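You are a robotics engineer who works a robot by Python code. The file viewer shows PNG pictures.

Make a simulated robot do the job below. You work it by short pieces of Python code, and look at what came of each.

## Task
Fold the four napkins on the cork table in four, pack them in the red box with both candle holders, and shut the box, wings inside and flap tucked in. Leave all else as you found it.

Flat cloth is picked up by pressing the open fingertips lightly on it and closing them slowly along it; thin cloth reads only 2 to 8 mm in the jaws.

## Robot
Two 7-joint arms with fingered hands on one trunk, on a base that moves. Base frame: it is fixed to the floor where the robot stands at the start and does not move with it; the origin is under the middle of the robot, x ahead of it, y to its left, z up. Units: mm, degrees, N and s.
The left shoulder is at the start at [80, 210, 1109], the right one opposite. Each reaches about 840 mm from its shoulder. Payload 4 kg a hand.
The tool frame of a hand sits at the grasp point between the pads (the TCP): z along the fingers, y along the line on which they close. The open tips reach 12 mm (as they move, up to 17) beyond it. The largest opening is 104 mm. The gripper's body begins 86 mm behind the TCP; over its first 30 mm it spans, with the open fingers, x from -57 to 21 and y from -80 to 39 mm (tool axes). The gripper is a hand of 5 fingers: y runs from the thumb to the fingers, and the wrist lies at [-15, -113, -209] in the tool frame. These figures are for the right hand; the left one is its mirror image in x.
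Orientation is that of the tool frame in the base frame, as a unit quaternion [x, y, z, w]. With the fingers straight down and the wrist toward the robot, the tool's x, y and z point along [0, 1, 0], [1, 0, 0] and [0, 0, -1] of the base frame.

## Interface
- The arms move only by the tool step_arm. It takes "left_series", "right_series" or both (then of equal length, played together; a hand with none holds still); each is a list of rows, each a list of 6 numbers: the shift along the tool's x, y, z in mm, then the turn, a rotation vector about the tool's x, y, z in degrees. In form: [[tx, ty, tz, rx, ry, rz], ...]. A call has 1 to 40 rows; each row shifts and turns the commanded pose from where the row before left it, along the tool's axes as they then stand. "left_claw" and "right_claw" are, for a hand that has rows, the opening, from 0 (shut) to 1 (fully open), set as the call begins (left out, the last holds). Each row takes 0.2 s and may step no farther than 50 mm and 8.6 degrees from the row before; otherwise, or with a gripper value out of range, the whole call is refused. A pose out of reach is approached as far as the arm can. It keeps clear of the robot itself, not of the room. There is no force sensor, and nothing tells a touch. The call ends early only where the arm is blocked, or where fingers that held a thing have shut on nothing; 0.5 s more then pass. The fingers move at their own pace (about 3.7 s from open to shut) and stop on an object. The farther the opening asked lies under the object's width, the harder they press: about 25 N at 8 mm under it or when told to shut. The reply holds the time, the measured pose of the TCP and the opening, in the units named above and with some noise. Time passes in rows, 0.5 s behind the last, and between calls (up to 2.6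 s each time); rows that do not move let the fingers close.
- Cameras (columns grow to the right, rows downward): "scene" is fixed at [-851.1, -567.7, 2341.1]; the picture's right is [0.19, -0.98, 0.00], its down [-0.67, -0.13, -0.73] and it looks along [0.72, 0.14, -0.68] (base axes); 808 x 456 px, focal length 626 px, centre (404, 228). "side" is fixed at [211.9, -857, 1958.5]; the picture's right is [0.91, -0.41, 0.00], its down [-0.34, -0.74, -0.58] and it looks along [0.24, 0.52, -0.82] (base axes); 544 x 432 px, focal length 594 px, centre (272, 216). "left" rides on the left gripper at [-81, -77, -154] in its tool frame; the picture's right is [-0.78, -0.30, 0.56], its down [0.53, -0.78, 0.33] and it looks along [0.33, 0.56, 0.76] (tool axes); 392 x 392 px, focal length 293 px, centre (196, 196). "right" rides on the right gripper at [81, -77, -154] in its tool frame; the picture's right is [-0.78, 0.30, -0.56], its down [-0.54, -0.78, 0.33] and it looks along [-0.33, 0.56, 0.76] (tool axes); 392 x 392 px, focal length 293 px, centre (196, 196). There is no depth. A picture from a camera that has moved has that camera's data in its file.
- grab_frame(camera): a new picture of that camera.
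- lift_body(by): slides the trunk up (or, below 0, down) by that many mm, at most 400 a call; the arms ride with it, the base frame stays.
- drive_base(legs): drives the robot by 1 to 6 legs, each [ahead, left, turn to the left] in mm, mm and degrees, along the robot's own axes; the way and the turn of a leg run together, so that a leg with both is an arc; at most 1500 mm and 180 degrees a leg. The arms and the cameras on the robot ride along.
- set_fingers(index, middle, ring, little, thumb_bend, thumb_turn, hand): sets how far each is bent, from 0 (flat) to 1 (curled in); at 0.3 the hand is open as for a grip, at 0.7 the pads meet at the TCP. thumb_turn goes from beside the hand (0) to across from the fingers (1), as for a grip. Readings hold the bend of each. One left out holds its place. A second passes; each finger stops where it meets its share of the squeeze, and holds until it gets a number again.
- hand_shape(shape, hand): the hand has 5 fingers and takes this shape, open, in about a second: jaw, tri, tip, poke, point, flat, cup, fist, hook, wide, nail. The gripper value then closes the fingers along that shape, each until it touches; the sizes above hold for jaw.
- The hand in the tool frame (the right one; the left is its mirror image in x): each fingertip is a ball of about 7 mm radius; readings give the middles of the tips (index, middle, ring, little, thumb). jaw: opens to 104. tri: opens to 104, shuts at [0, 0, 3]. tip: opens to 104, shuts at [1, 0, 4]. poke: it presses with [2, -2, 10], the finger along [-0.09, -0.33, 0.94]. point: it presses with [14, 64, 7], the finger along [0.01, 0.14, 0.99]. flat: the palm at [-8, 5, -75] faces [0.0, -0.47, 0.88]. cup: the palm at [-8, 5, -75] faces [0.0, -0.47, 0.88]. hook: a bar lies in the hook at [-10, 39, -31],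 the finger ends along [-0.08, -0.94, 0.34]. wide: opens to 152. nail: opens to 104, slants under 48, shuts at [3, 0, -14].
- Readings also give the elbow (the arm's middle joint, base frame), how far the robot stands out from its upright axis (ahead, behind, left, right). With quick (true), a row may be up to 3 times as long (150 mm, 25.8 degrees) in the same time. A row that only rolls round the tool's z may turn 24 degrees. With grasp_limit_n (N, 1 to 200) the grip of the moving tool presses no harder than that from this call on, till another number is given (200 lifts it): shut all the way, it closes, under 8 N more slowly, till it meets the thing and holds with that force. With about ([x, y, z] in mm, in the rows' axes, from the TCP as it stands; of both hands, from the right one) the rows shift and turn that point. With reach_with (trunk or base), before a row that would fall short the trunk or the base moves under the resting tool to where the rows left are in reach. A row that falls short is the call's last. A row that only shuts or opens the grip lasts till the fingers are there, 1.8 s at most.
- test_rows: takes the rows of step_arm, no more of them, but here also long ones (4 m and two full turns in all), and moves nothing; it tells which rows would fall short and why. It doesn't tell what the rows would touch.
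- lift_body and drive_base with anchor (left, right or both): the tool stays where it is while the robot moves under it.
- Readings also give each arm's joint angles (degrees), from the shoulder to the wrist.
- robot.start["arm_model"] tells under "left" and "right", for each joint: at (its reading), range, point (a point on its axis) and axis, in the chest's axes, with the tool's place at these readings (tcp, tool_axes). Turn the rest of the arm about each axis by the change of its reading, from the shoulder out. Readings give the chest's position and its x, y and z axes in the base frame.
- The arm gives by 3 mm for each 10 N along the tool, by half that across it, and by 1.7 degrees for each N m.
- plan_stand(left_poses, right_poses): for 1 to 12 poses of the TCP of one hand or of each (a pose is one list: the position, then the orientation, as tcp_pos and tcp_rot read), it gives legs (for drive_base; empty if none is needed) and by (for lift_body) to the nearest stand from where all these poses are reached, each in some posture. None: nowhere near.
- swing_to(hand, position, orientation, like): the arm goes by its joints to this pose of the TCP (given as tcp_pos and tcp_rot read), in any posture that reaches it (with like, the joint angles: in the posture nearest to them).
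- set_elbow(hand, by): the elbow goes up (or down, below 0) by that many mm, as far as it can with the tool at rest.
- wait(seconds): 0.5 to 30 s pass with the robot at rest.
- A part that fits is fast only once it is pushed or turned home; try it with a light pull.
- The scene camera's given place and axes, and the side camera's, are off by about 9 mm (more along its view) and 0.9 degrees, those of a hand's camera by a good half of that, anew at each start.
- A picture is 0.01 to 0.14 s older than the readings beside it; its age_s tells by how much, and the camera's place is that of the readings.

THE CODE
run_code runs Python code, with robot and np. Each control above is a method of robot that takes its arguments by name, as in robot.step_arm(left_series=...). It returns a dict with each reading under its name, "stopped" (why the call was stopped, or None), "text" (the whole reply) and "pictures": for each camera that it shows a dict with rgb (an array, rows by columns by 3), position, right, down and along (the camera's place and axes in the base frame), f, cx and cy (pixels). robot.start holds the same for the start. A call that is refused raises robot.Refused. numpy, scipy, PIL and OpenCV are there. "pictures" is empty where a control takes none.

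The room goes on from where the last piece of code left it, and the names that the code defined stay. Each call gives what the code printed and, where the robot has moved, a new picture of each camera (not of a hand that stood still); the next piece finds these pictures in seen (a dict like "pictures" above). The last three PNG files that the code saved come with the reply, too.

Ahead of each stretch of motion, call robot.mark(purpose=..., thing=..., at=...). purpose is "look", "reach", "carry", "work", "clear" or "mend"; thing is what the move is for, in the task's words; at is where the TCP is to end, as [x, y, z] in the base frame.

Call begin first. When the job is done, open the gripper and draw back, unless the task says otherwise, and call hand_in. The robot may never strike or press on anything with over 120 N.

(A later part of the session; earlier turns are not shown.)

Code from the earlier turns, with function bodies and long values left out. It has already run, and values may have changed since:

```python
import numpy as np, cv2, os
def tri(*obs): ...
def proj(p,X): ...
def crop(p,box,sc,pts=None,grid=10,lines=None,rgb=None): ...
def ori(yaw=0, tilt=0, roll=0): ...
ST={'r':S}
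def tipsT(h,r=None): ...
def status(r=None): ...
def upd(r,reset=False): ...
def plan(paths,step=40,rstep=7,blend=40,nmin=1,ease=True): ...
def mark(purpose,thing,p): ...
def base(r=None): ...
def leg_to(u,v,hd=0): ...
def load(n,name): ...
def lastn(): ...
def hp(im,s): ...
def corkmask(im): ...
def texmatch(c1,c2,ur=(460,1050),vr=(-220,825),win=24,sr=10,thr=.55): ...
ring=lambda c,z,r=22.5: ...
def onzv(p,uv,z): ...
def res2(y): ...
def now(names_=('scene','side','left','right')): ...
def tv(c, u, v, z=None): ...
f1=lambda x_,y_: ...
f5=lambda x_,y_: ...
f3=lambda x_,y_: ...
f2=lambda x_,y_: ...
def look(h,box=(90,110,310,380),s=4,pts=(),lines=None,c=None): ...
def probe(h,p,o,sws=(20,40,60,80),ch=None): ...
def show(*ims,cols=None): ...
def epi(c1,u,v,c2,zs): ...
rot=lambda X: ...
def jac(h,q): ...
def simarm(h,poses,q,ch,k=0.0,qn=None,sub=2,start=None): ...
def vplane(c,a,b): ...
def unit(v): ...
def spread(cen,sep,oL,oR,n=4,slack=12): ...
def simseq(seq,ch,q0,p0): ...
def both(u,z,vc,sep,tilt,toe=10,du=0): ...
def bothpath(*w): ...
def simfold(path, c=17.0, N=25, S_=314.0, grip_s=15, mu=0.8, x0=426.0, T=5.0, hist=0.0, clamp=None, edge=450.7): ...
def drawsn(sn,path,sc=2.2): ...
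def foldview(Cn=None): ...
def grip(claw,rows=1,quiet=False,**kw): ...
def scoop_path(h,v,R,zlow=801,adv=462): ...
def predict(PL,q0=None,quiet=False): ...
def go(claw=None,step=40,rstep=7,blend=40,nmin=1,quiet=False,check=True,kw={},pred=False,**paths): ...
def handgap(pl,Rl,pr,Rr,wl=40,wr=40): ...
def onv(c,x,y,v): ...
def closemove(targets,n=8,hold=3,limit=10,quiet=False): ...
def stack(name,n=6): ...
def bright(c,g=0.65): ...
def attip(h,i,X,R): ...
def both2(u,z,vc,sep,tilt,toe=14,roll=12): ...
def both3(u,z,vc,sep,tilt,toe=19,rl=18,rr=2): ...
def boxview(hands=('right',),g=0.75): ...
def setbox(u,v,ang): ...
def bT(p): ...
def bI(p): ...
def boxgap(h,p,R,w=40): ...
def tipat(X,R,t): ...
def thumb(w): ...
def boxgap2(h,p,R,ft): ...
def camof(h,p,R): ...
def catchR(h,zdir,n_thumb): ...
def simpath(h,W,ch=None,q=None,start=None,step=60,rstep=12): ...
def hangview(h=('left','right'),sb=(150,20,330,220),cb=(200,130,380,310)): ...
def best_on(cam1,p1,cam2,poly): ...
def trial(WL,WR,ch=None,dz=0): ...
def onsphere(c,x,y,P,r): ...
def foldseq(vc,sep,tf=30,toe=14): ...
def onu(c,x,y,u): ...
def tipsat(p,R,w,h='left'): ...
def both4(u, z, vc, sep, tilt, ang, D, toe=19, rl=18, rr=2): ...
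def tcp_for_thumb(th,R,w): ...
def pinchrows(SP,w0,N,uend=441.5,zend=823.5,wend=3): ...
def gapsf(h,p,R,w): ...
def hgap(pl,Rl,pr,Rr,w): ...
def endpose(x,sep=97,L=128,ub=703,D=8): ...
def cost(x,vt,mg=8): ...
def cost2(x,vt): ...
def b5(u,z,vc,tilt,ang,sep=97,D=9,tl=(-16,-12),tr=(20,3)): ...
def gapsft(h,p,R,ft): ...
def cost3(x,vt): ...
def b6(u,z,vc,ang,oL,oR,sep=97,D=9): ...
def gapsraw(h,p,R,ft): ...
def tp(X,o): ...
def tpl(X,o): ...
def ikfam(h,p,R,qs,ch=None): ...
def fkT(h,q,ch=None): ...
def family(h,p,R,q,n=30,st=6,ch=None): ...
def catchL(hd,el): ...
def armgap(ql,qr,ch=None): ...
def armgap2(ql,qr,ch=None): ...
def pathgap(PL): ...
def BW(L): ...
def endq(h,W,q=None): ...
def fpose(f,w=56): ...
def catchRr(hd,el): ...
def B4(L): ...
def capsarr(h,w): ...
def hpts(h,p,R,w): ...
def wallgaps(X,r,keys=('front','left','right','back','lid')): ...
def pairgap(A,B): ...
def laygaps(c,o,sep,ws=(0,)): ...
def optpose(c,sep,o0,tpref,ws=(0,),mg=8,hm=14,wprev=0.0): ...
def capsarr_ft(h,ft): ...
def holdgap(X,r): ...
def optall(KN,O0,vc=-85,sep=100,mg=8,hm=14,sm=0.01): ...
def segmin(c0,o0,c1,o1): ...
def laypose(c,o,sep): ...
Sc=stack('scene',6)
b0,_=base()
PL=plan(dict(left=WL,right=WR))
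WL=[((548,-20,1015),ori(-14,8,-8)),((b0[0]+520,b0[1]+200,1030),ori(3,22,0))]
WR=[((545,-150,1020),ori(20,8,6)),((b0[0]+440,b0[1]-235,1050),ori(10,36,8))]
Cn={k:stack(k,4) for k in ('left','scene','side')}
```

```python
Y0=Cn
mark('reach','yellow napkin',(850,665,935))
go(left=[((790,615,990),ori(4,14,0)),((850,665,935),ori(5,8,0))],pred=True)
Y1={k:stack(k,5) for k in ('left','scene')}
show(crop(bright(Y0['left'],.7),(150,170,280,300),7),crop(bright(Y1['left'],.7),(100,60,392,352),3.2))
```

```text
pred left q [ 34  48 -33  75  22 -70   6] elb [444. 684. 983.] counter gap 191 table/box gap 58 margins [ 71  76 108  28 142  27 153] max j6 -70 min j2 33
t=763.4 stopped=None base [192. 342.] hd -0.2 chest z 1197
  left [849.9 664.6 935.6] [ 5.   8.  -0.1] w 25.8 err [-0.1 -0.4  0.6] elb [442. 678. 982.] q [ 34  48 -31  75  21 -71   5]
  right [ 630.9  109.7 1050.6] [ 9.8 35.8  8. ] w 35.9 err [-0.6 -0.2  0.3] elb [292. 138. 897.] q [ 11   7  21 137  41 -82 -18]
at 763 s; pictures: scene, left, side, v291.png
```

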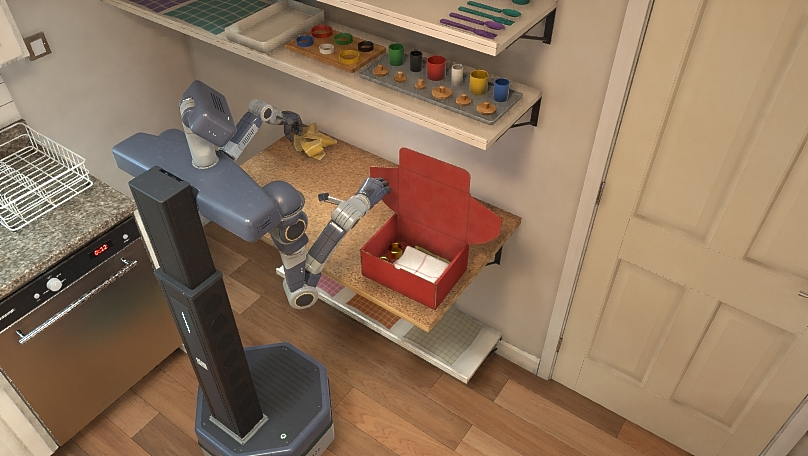

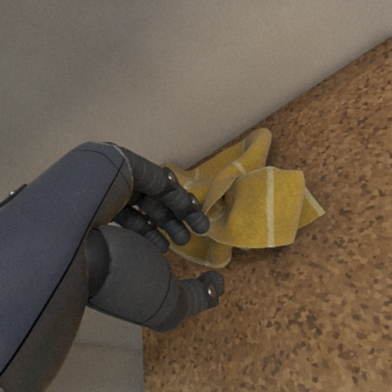

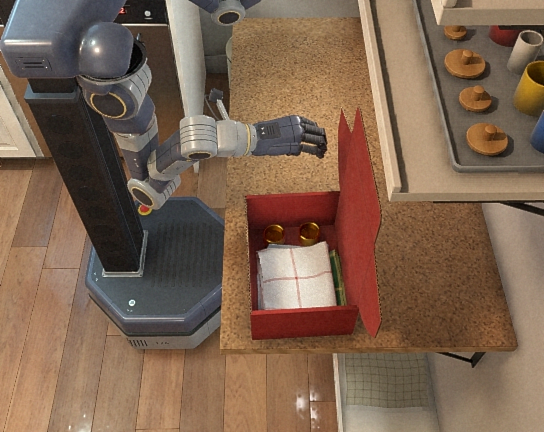

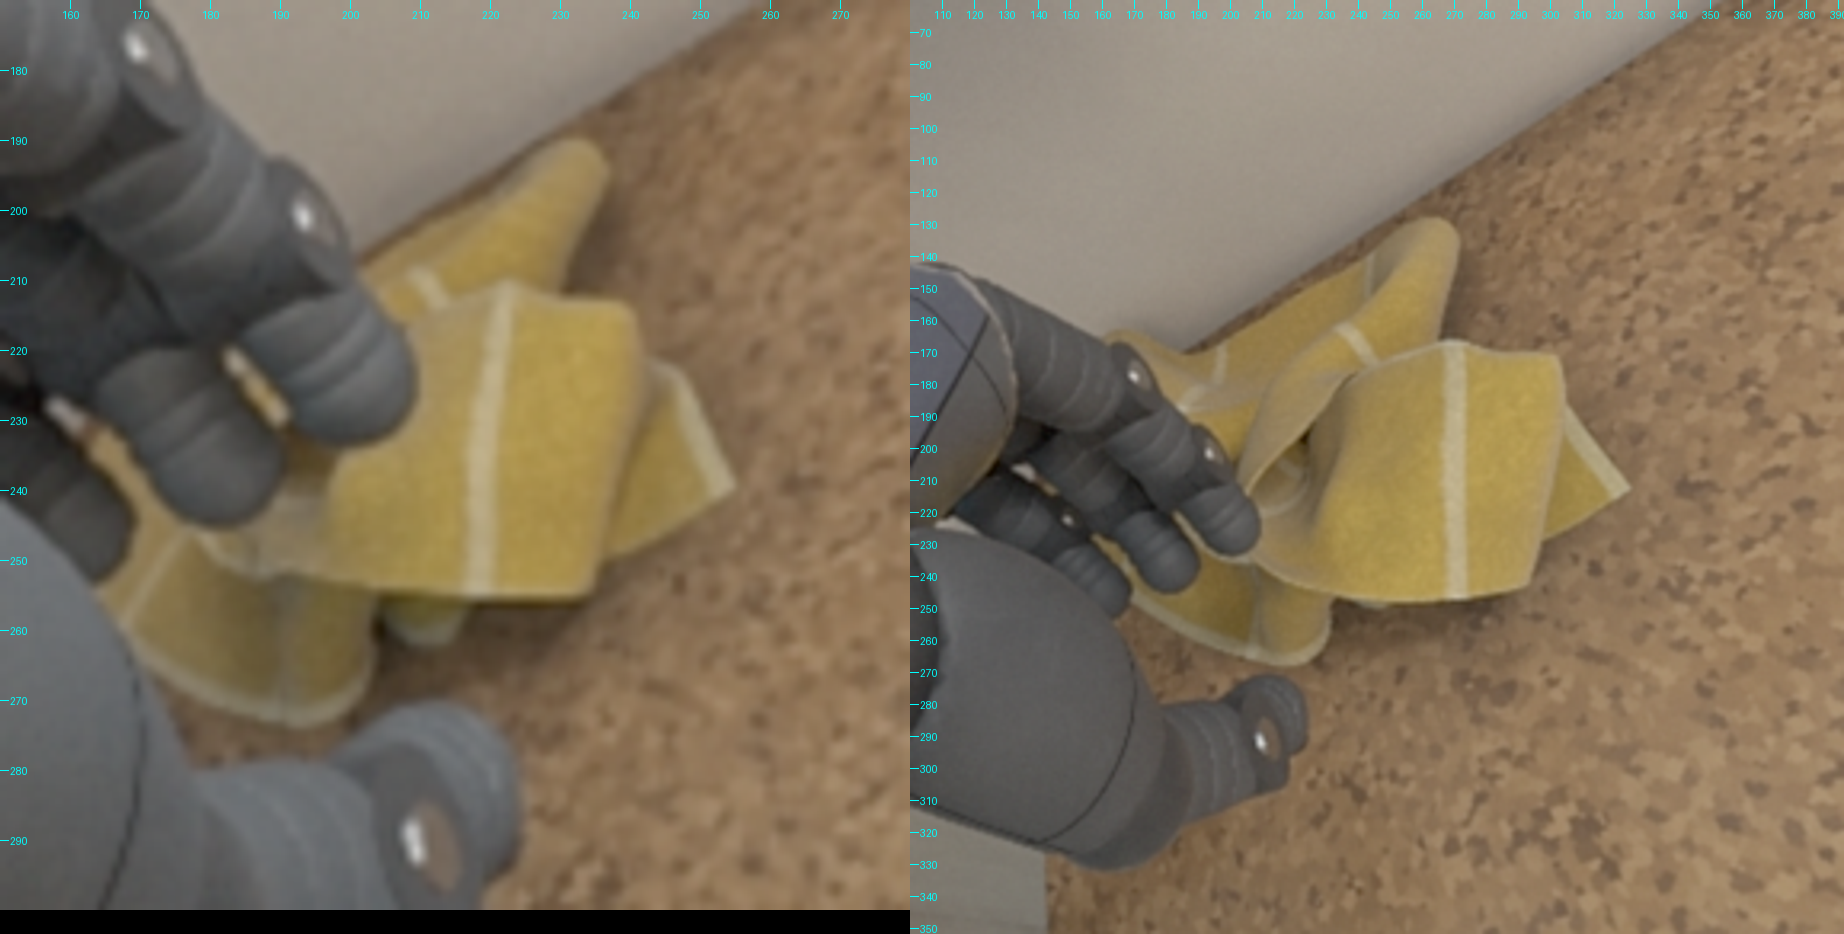

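```python
for nm,a,b,s in [('corner',(255,240),(325,213),(320,160)),('stripe near',(218.5,255),(271,247),(306.5,152.5)),('stripe far',(222.5,210.5),(270,167),(321,143)),('bend near',(234.5,254),(294,242),(310,157)),('bend far',(240,214),(302,171),(323.5,149)),('hem far',(246,222.5),(304,186),(325,154)),('cone tip',(234,191),(267,129),(337,141)),('left loop',(194,273.5),(222,267),(298,151))]:
    print(nm,tri((Y0['left'],*a),(Y1['left'],*b)),tri((Y1['left'],*b),(Sc,*s))[0],tri((Y0['left'],*a),(Y1['left'],*b),(Sc,*s)))
```

```text
corner (array([899.5, 594.4, 818.5]), [0.2, 0.2]) [899.1 594.1 819.9] (array([899.1, 594.3, 819.5]), [0.5, 0.0, 0.5])
stripe near (array([873.8, 643. , 852.9]), [0.1, 0.1]) [876.9 643.6 849. ] (array([876.8, 644. , 849.4]), [1.0, 1.2, 1.6])
stripe far (array([933.7, 613. , 874.6]), [0.2, 0.2]) [934.9 613.2 873.8] (array([934.9, 613.3, 873.8]), [0.1, 0.5, 0.5])
bend near (array([879.6, 627.3, 832.4]), [0.6, 0.6]) [879.  627.6 832.9] (array([879. , 627.1, 833.2]), [0.8, 0.5, 0.3])
bend far (array([925.1, 592.2, 858. ]), [0.1, 0.1]) [923.7 591.9 860.2] (array([923.8, 591.9, 859.7]), [0.6, 0.1, 0.5])
hem far (array([929.2, 598. , 831.3]), [1.2, 1.2]) [934.6 599.  824.8] (array([934.4, 598.9, 825.9]), [1.3, 2.2, 1.4])
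cone tip (array([1022.6,  607.1,  831.3]), [0.3, 0.3]) [1021.5  606.6  835. ] (array([1022. ,  607. ,  833.4]), [1.6, 0.9, 2.5])
left loop (array([887.2, 708. , 828.5]), [2.1, 2.1]) [894.2 710.2 818.8] (array([893.8, 712.1, 819.6]), [4.1, 1.5, 3.2])
at 763 s; pictures: none, as the robot has not moved
```

```python
Rp=ori(35,8,0)
mark('reach','yellow napkin',(895,624,834))
go(left=[((893,626,885),Rp)],claw={'left':0.27},pred=True)
Y2={k:stack(k,5) for k in ('left','scene')}
print(tipsT('left').round())
pts=[np.array(x,float) for x in [(899,594,820),(877,644,849),(935,613,874),(879,627,833),(924,592,860)]]
T=tipsat(np.array([895,624,834.]),Rp,28,'left');print(T.round())
show(crop(bright(Y2['left'],.7),(100,100,392,392),3.2,pts=list(T)),crop(Y2['scene'],(270,100,360,190),10))
```

```text
pred left q [ 16  51 -33  57  -8 -71  49] elb [487. 626. 996.] counter gap 215 table/box gap 89 margins [ 75  73 114  55 147  44 123] max j6 -70 min j2 47
t=765.2 stopped=None base [192. 342.] hd -0.2 chest z 1197
  left [893.4 625.5 885.5] [34.8  8.  -0.1] w 27.9 err [ 0.4 -0.5  0.5] elb [485. 626. 996.] q [ 16  51 -33  58  -7 -71  49]
  right [ 631.   109.5 1050.5] [ 9.8 35.8  8. ] w 35.9 err [-0.5 -0.3  0.2] elb [292. 138. 897.] q [ 11   7  21 137  41 -82 -18]
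[[914. 633. 885.]
 [904. 647. 885.]
 [894. 660. 889.]
 [887. 673. 901.]
 [876. 613. 880.]]
[[916. 631. 832.]
 [906. 645. 832.]
 [878. 612. 827.]]
at 765 s; pictures: scene, left, side, v292.png
```

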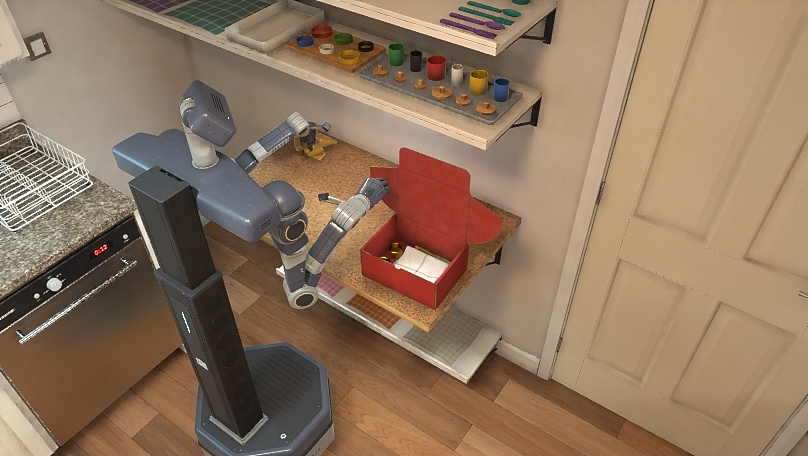

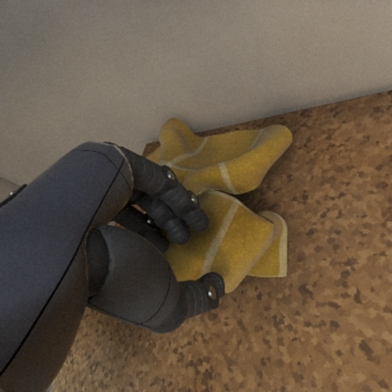

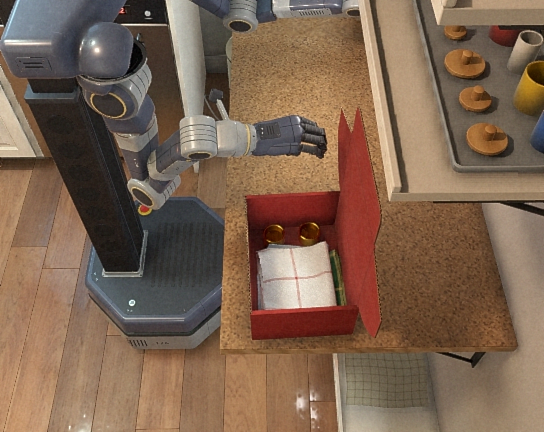

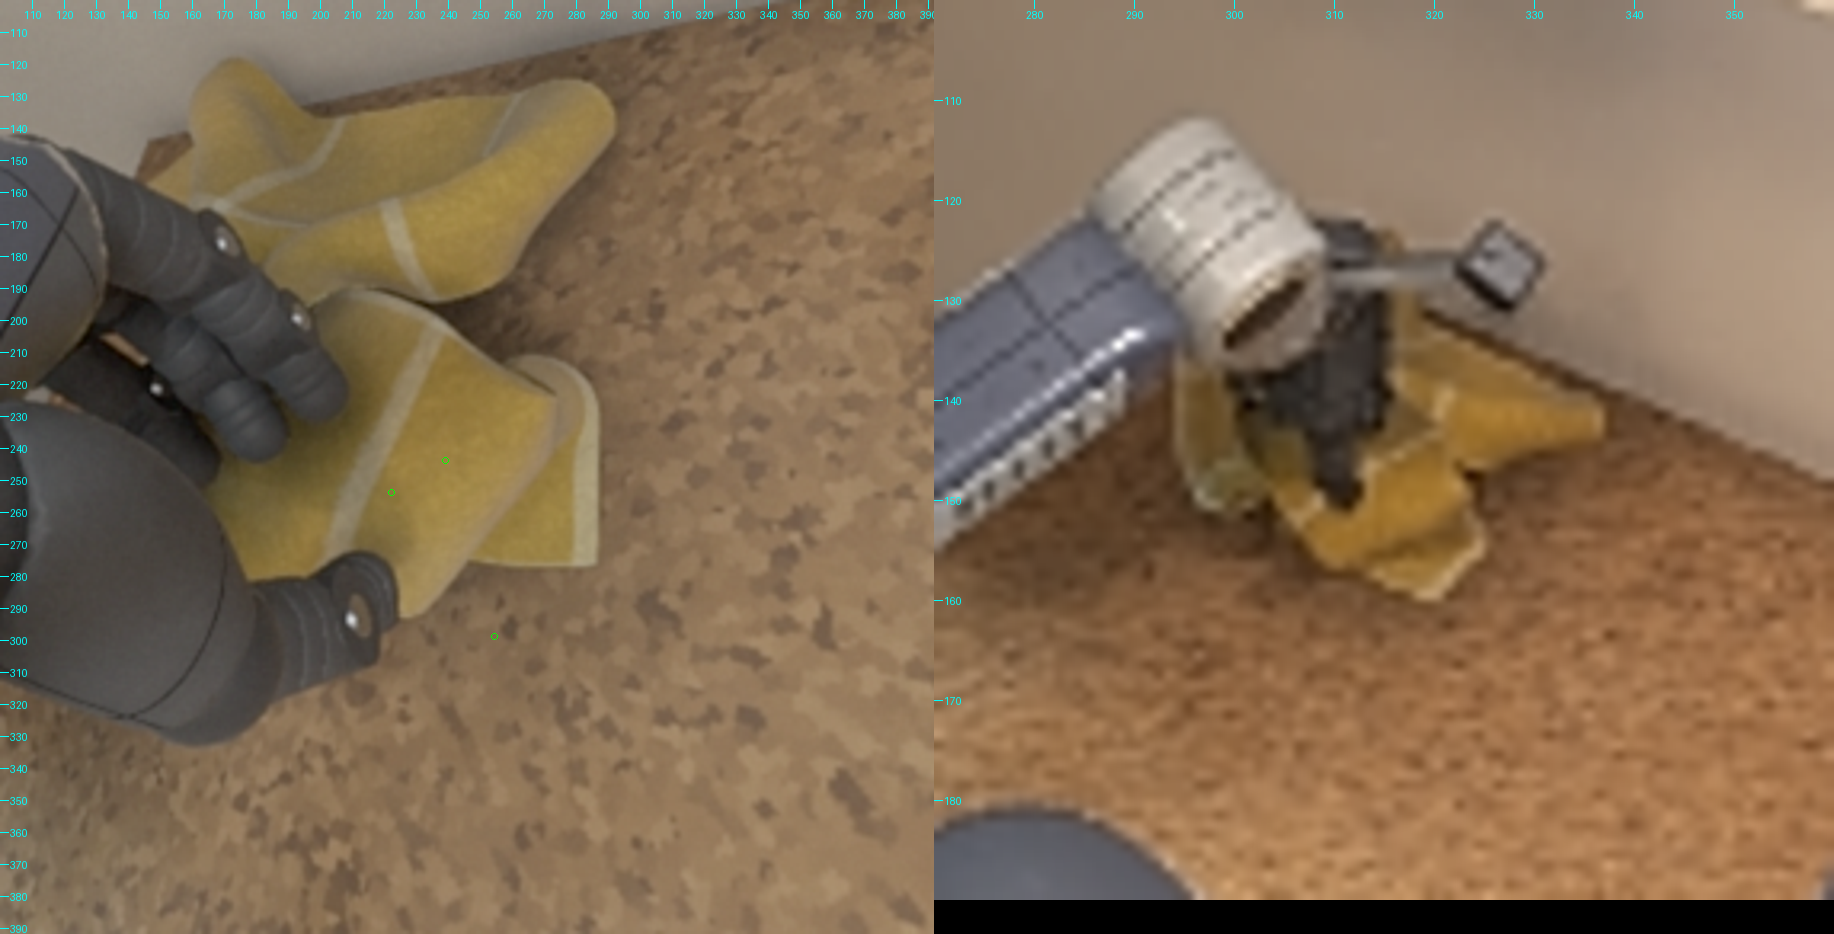

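```python
Y2['left']=stack('left',10)
show(crop(bright(Y2['left'],.6),(180,175,310,305),7.5),crop(bright(Y1['left'],.6),(200,140,340,280),7))
```

```text
at 765 s; pictures: v293.png
```

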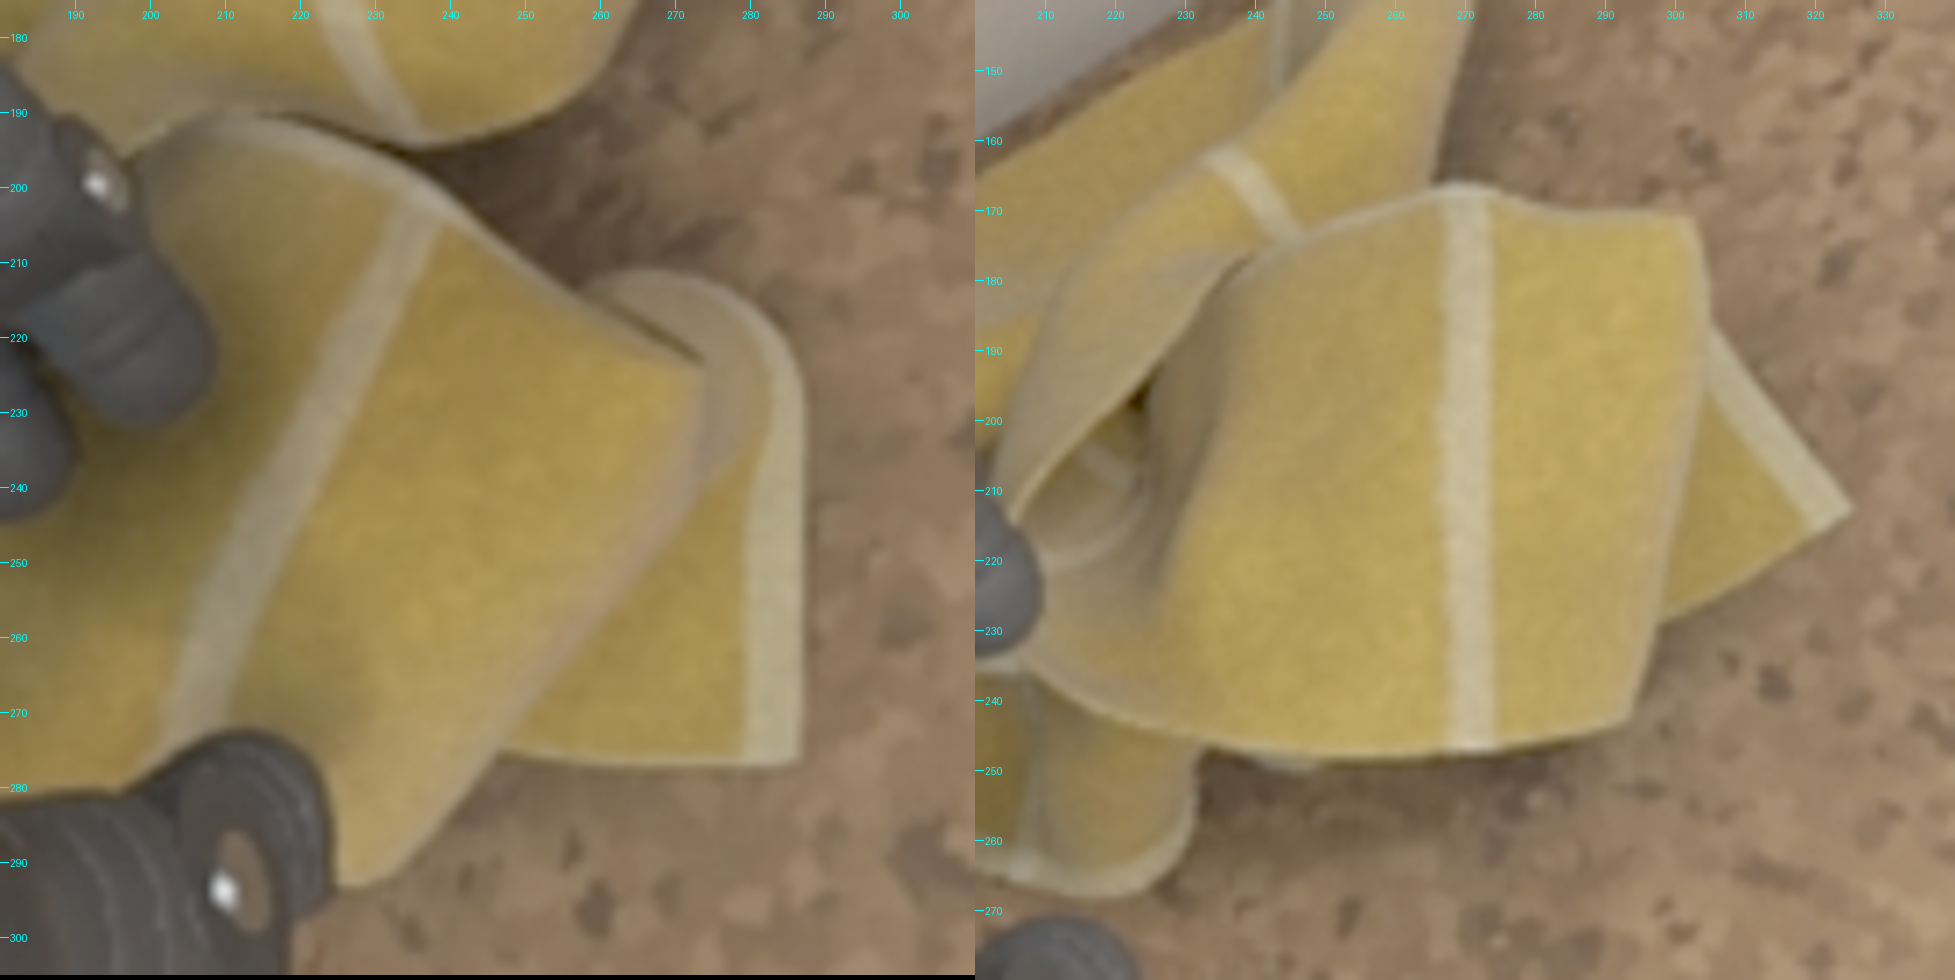

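```python
Rp=ori(38,4,0)
go(left=[((907,612,872),Rp),((911,614,835),Rp)],claw={'left':0.38},step=[8,12],blend=8)
print(tipsT('left').round())
Y3=stack('left',5)
show(crop(bright(Y3,.6),(100,120,330,350),4.2))
```

```text
t=767.1 stopped=None base [192. 342.] hd -0.2 chest z 1197
  left [911.3 613.8 835.7] [38.   4.4  0.3] w 38.0 err [ 0.3 -0.2  0.7] elb [ 505.  606. 1012.] q [ 10  55 -32  41  -7 -65  55]
  right [ 631.   109.3 1050.5] [10.  35.8  8.1] w 35.9 err [-0.5 -0.6  0.2] elb [292. 138. 897.] q [ 11   7  21 137  41 -82 -18]
[[935. 625. 834.]
 [927. 639. 833.]
 [915. 652. 838.]
 [907. 665. 850.]
 [890. 598. 831.]]
at 767 s; pictures: scene, left, side, v294.png
```

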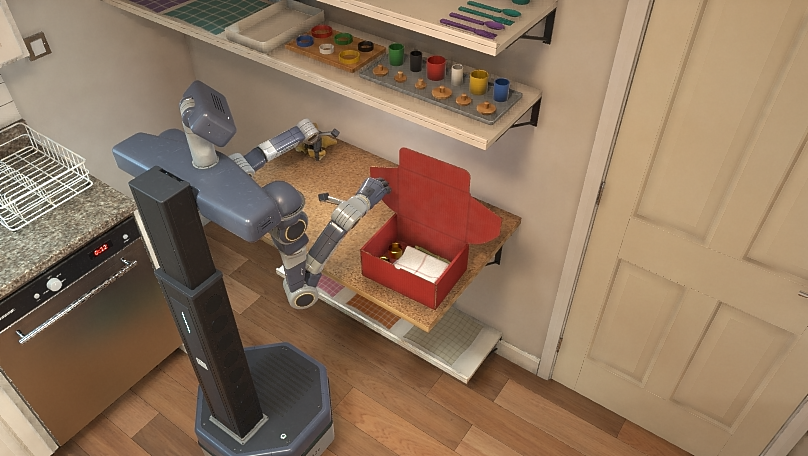

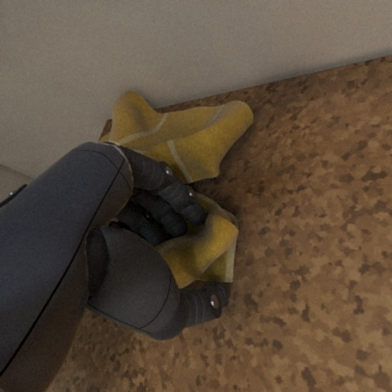

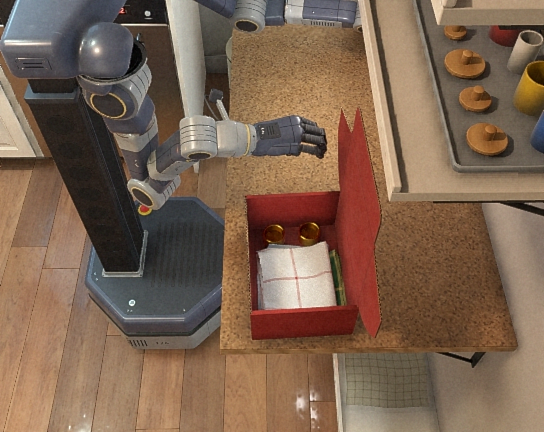

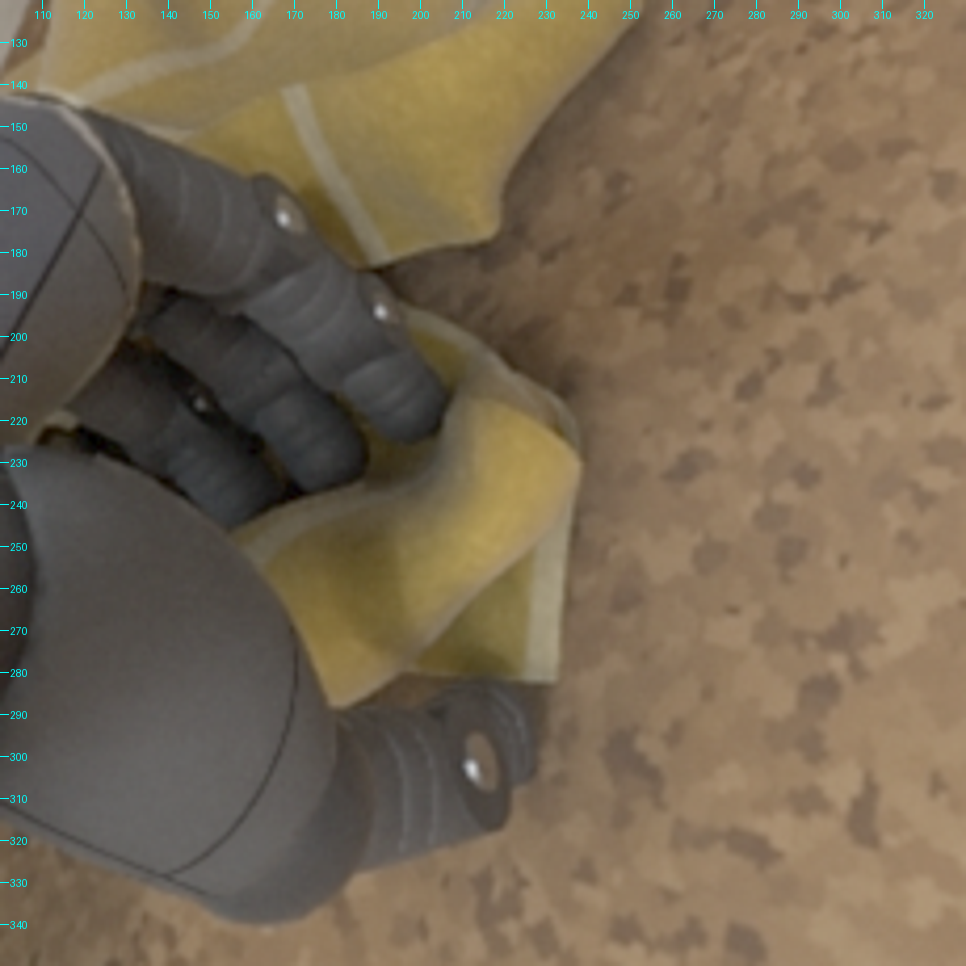

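```python
closemove({'left':((911,614,834),Rp)},n=7,hold=3,limit=10)
mark('carry','yellow napkin',(880,600,900))
go(left=[((895,608,880),ori(32,6,0))],step=15)
Y3={k:stack(k,4) for k in ('left','scene')}
show(crop(bright(Y3['left'],.6),(60,100,360,392),3.2),crop(Y3['scene'],(260,90,370,200),8.5))
```

```text
t=771.3 stopped=None base [192. 342.] hd -0.2 chest z 1197
  left [912.3 614.1 837. ] [37.9  4.5  0.3] w 0.0 err [1.3 0.1 3. ] elb [ 506.  606. 1013.] q [ 10  55 -32  41  -7 -65  55]
  right [ 631.   109.3 1050.5] [10.  35.8  8.1] w 35.9 err [-0.5 -0.6  0.2] elb [292. 137. 897.] q [ 11   7  21 137  41 -82 -18]
t=772.7 stopped=None base [192. 342.] hd -0.2 chest z 1196
  left [895.4 607.3 881. ] [31.9  5.8 -0.1] w 0.0 err [ 0.4 -0.7  1. ] elb [ 491.  623. 1000.] q [ 15  52 -33  56  -4 -71  47]
  right [ 631.2  109.3 1050.5] [10.  35.8  8.1] w 35.9 err [-0.3 -0.6  0.2] elb [292. 137. 897.] q [ 11   7  21 137  41 -82 -18]
at 773 s; pictures: scene, left, side, v295.png
```

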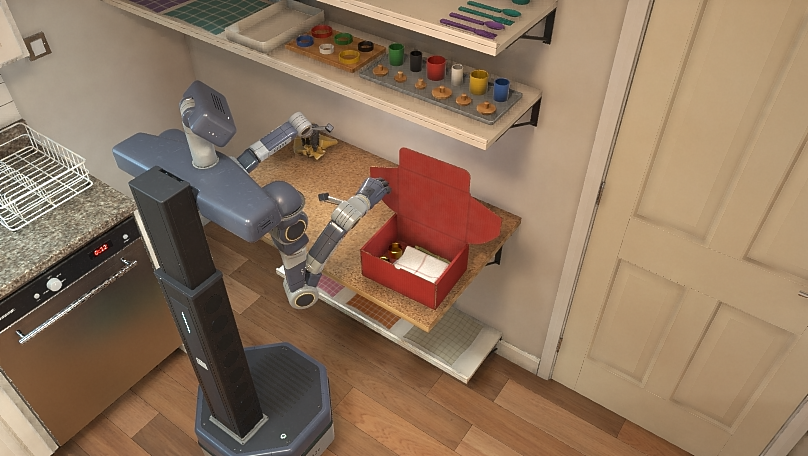

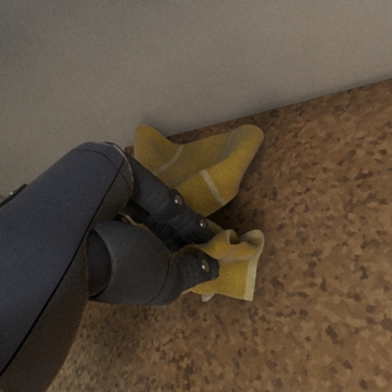

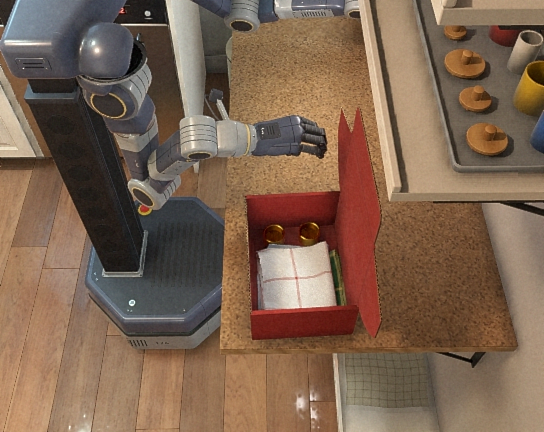

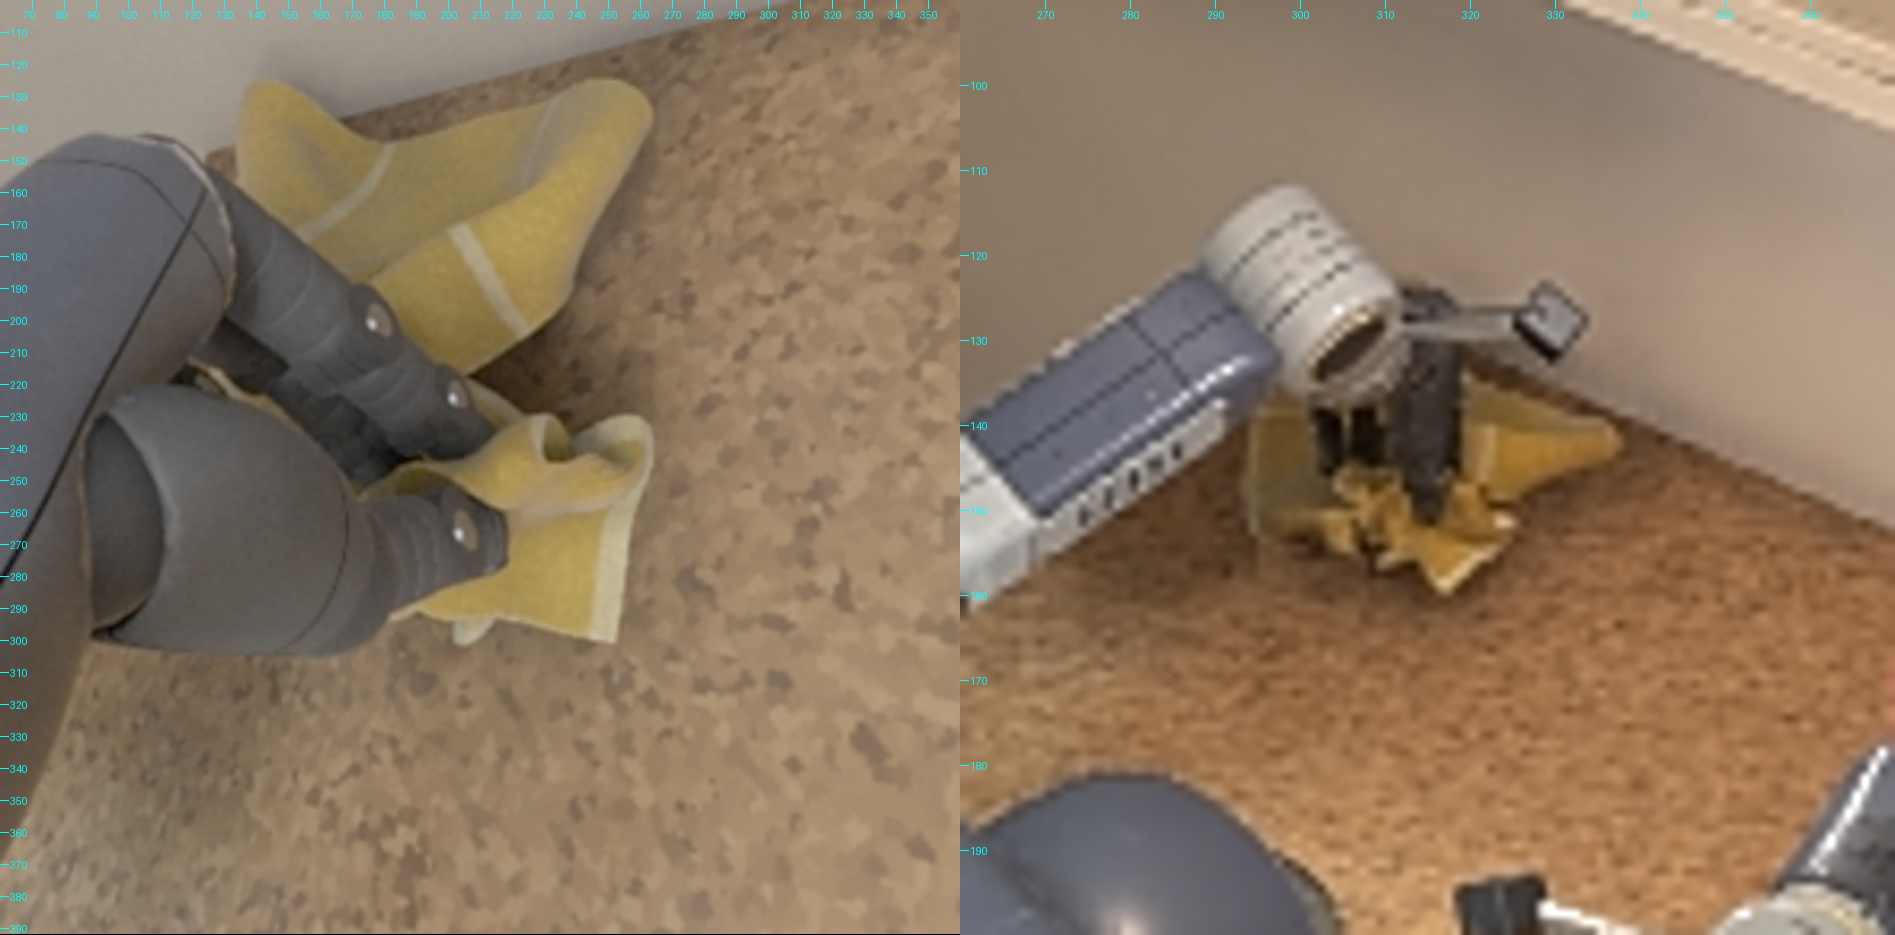

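```python
mark('carry','yellow napkin',(425,388,1175))
go(left=[((840,570,1000),ori(20,14,0)),((765,490,1115),ori(8,22,0)),((682,408,1178),ori(-2,26,0))],step=30,pred=True)
upd(robot.drive_base(legs=[leg_to(-65,322,0)]),True);status()
Cn=hangview()
```

```text
pred left q [   3   67  -36  118    7 -115   36] elb [ 543.  581. 1063.] counter gap 262 table/box gap 95 margins [ 88  57 111  29 157   0 126] max j6 -72 min j2 49
t=776.4 stopped=None base [192. 342.] hd -0.2 chest z 1198
  left [ 681.4  407.4 1177.7] [-1.8 26.1  0.2] w 0.0 err [-0.6 -0.6 -0.3] elb [ 549.  632. 1105.] q [  13   75  -46  118   20 -116   50]
  right [ 631.3  108.9 1050.3] [10.  35.8  8.1] w 35.9 err [-0.2 -1.   0. ] elb [291. 138. 898.] q [ 11   7  21 137  41 -82 -18]
t=778.8 stopped=None base [-61. 323.] hd 0.0 chest z 1198
  left [ 424.4  388.7 1178.2] [-1.5 26.   0.2] w 0.0 err [0. 0. 0.] elb [ 291.  613. 1105.] q [  13   75  -46  118   20 -116   50]
  right [ 375.1   89.7 1050.2] [10.1 35.8  8. ] w 35.9 err [0. 0. 0.] elb [ 35. 117. 898.] q [ 11   7  21 137  41 -82 -18]
at 779 s; pictures: scene, right, left, side, v296.png
```

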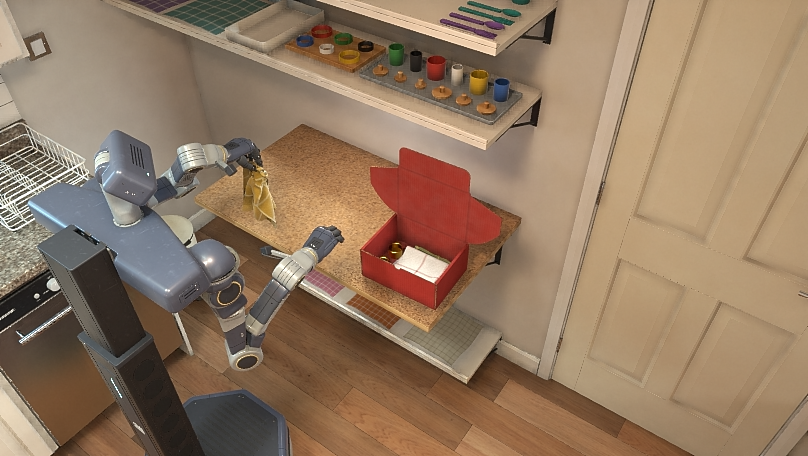

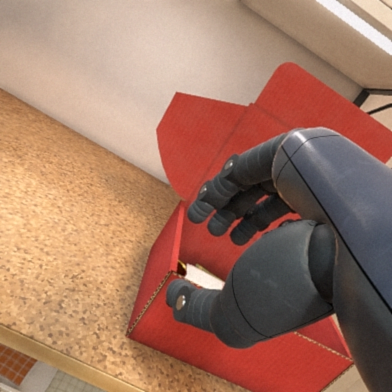

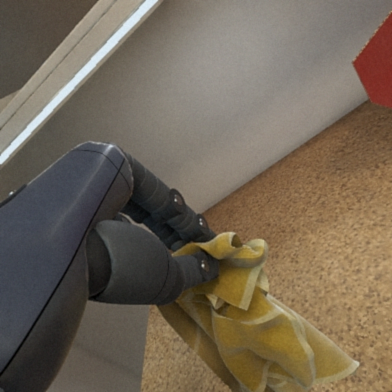

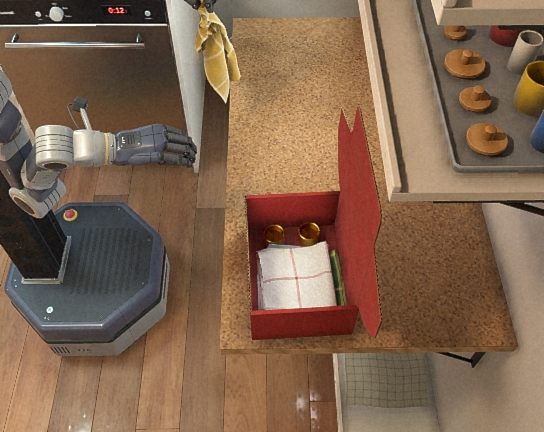

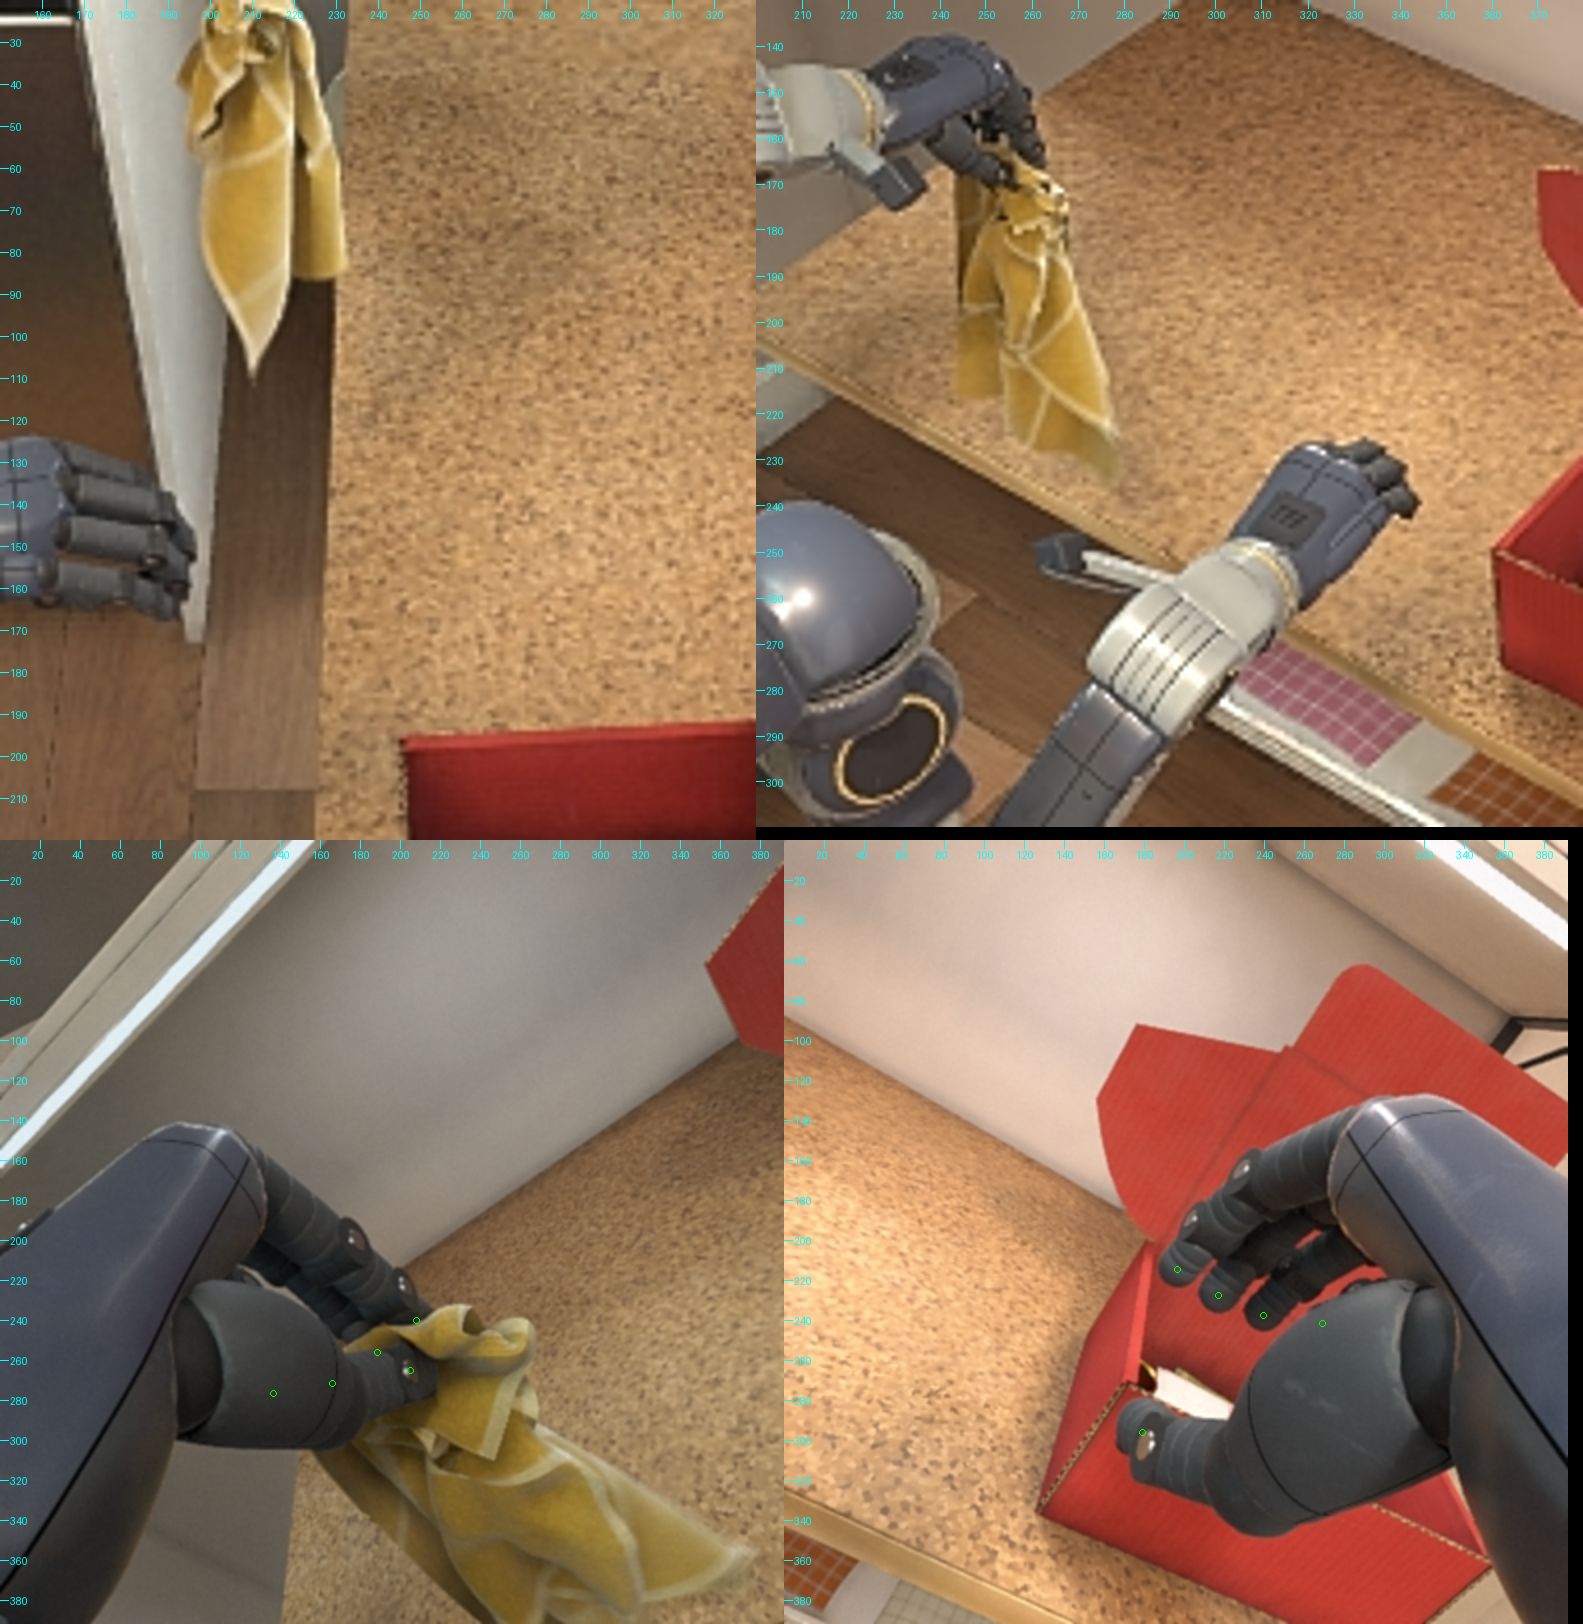

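```python
Cn={k:stack(k,6) for k in ('side','scene','left')}
show(crop(Cn['side'],(175,0,255,125),7.5),crop(Cn['scene'],(220,140,310,250),8.5),crop(bright(Cn['left'],.7),(140,200,392,392),3.6),cols=3);print(ST['r']['clock'])
```

```text
scaled 0.876
778.8
at 782 s; pictures: v297.png
```

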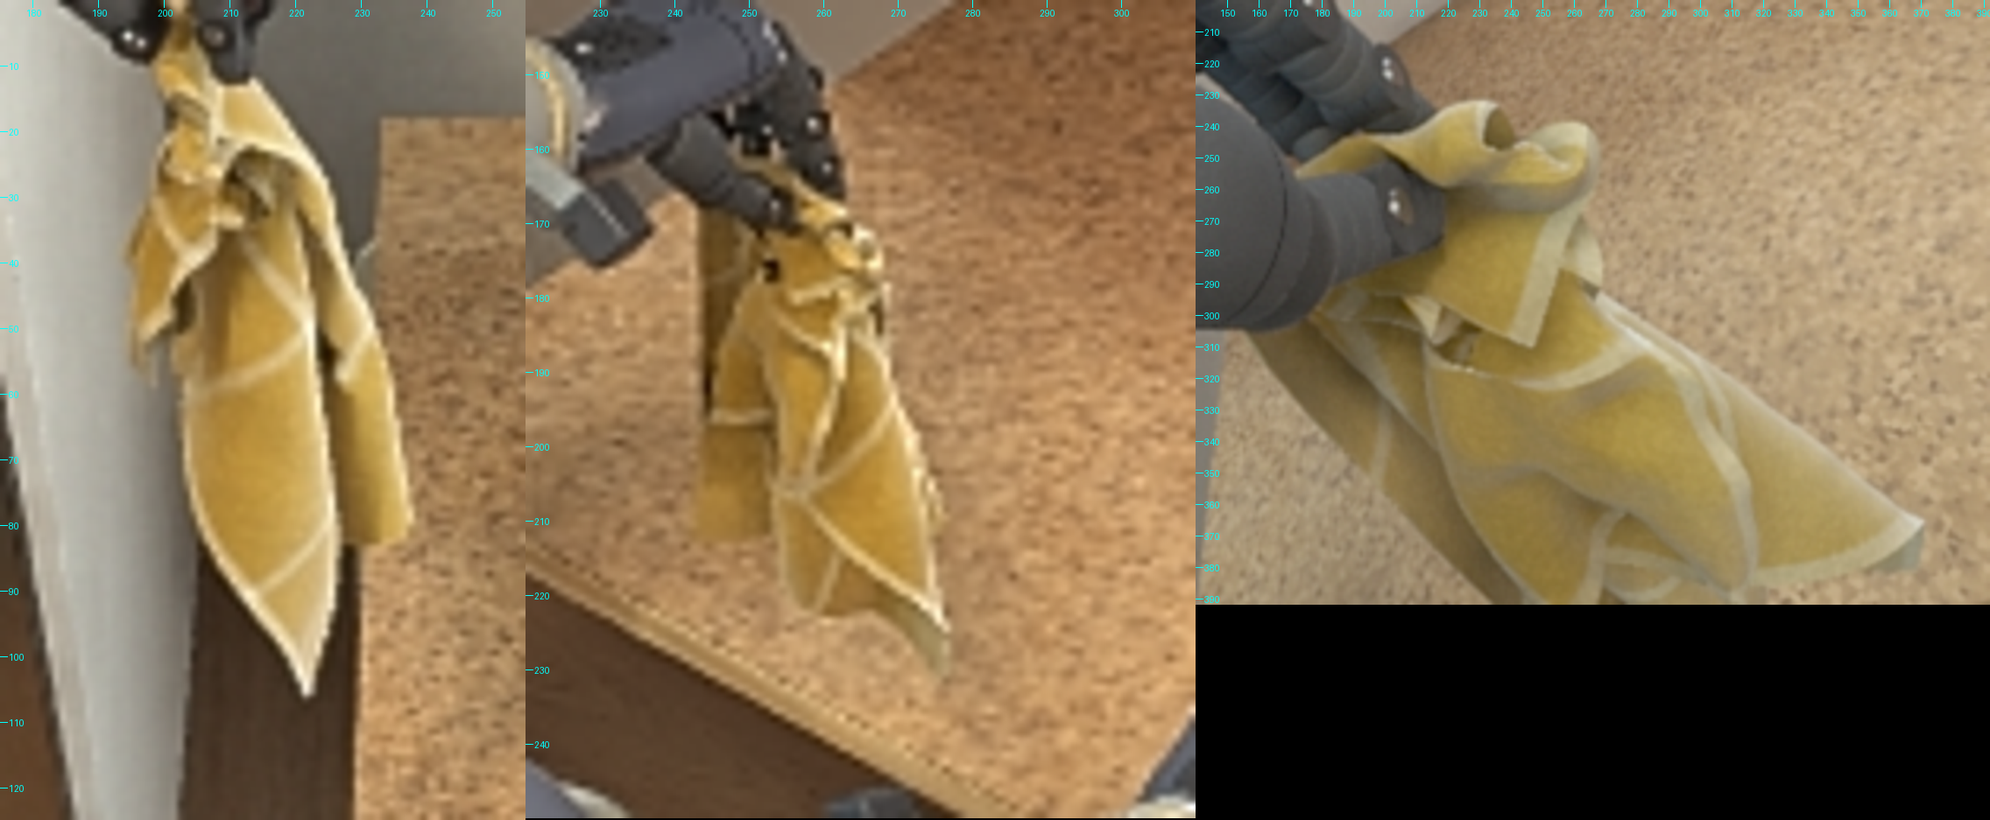

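```python
print('tip',tri((Cn['side'],221.5,106),(Cn['scene'],276,231)))
print('tip b',tri((Cn['side'],221.5,106),(Cn['scene'],275.5,222)))
print('tip c',tri((Cn['side'],221.5,106),(Cn['left'],370,367)))
print('tip d',tri((Cn['side'],221.5,106),(Cn['left'],368,381)))
print('e',tri((Cn['scene'],275.5,222),(Cn['left'],370,367)))
print('f',tri((Cn['scene'],276,231),(Cn['left'],368,381)))
print('stripe',tri((Cn['side'],213.5,91),(Cn['scene'],273.5,220)),tri((Cn['side'],213.5,91),(Cn['left'],370,367)))
print('far flap',tri((Cn['side'],237,81),(Cn['scene'],244,212)))
T_=tri((Cn['side'],221.5,106),(Cn['scene'],276,231))[0]
print(proj(Cn['left'],T_))
```

```text
tip (array([438.1, 376.9, 900.6]), [0.9, 0.9])
tip b (array([441.5, 367. , 928.7]), [14.1, 14.1])
tip c (array([441. , 366. , 912.1]), [2.4, 2.4])
tip d (array([437.7, 378.3, 897.8]), [0.1, 0.1])
e (array([426.1, 359.5, 958.5]), [2.4, 2.4])
f (array([437. , 377.3, 901.6]), [0.9, 0.9])
stripe (array([424.4, 360.8, 967.5]), [2.0, 2.0]) (array([422.7, 360.2, 964. ]), [1.5, 1.5])
far flap (array([471.7, 561.6, 842.5]), [22.2, 22.2])
[367.97 379.13]
at 782 s; pictures: none, as the robot has not moved
```

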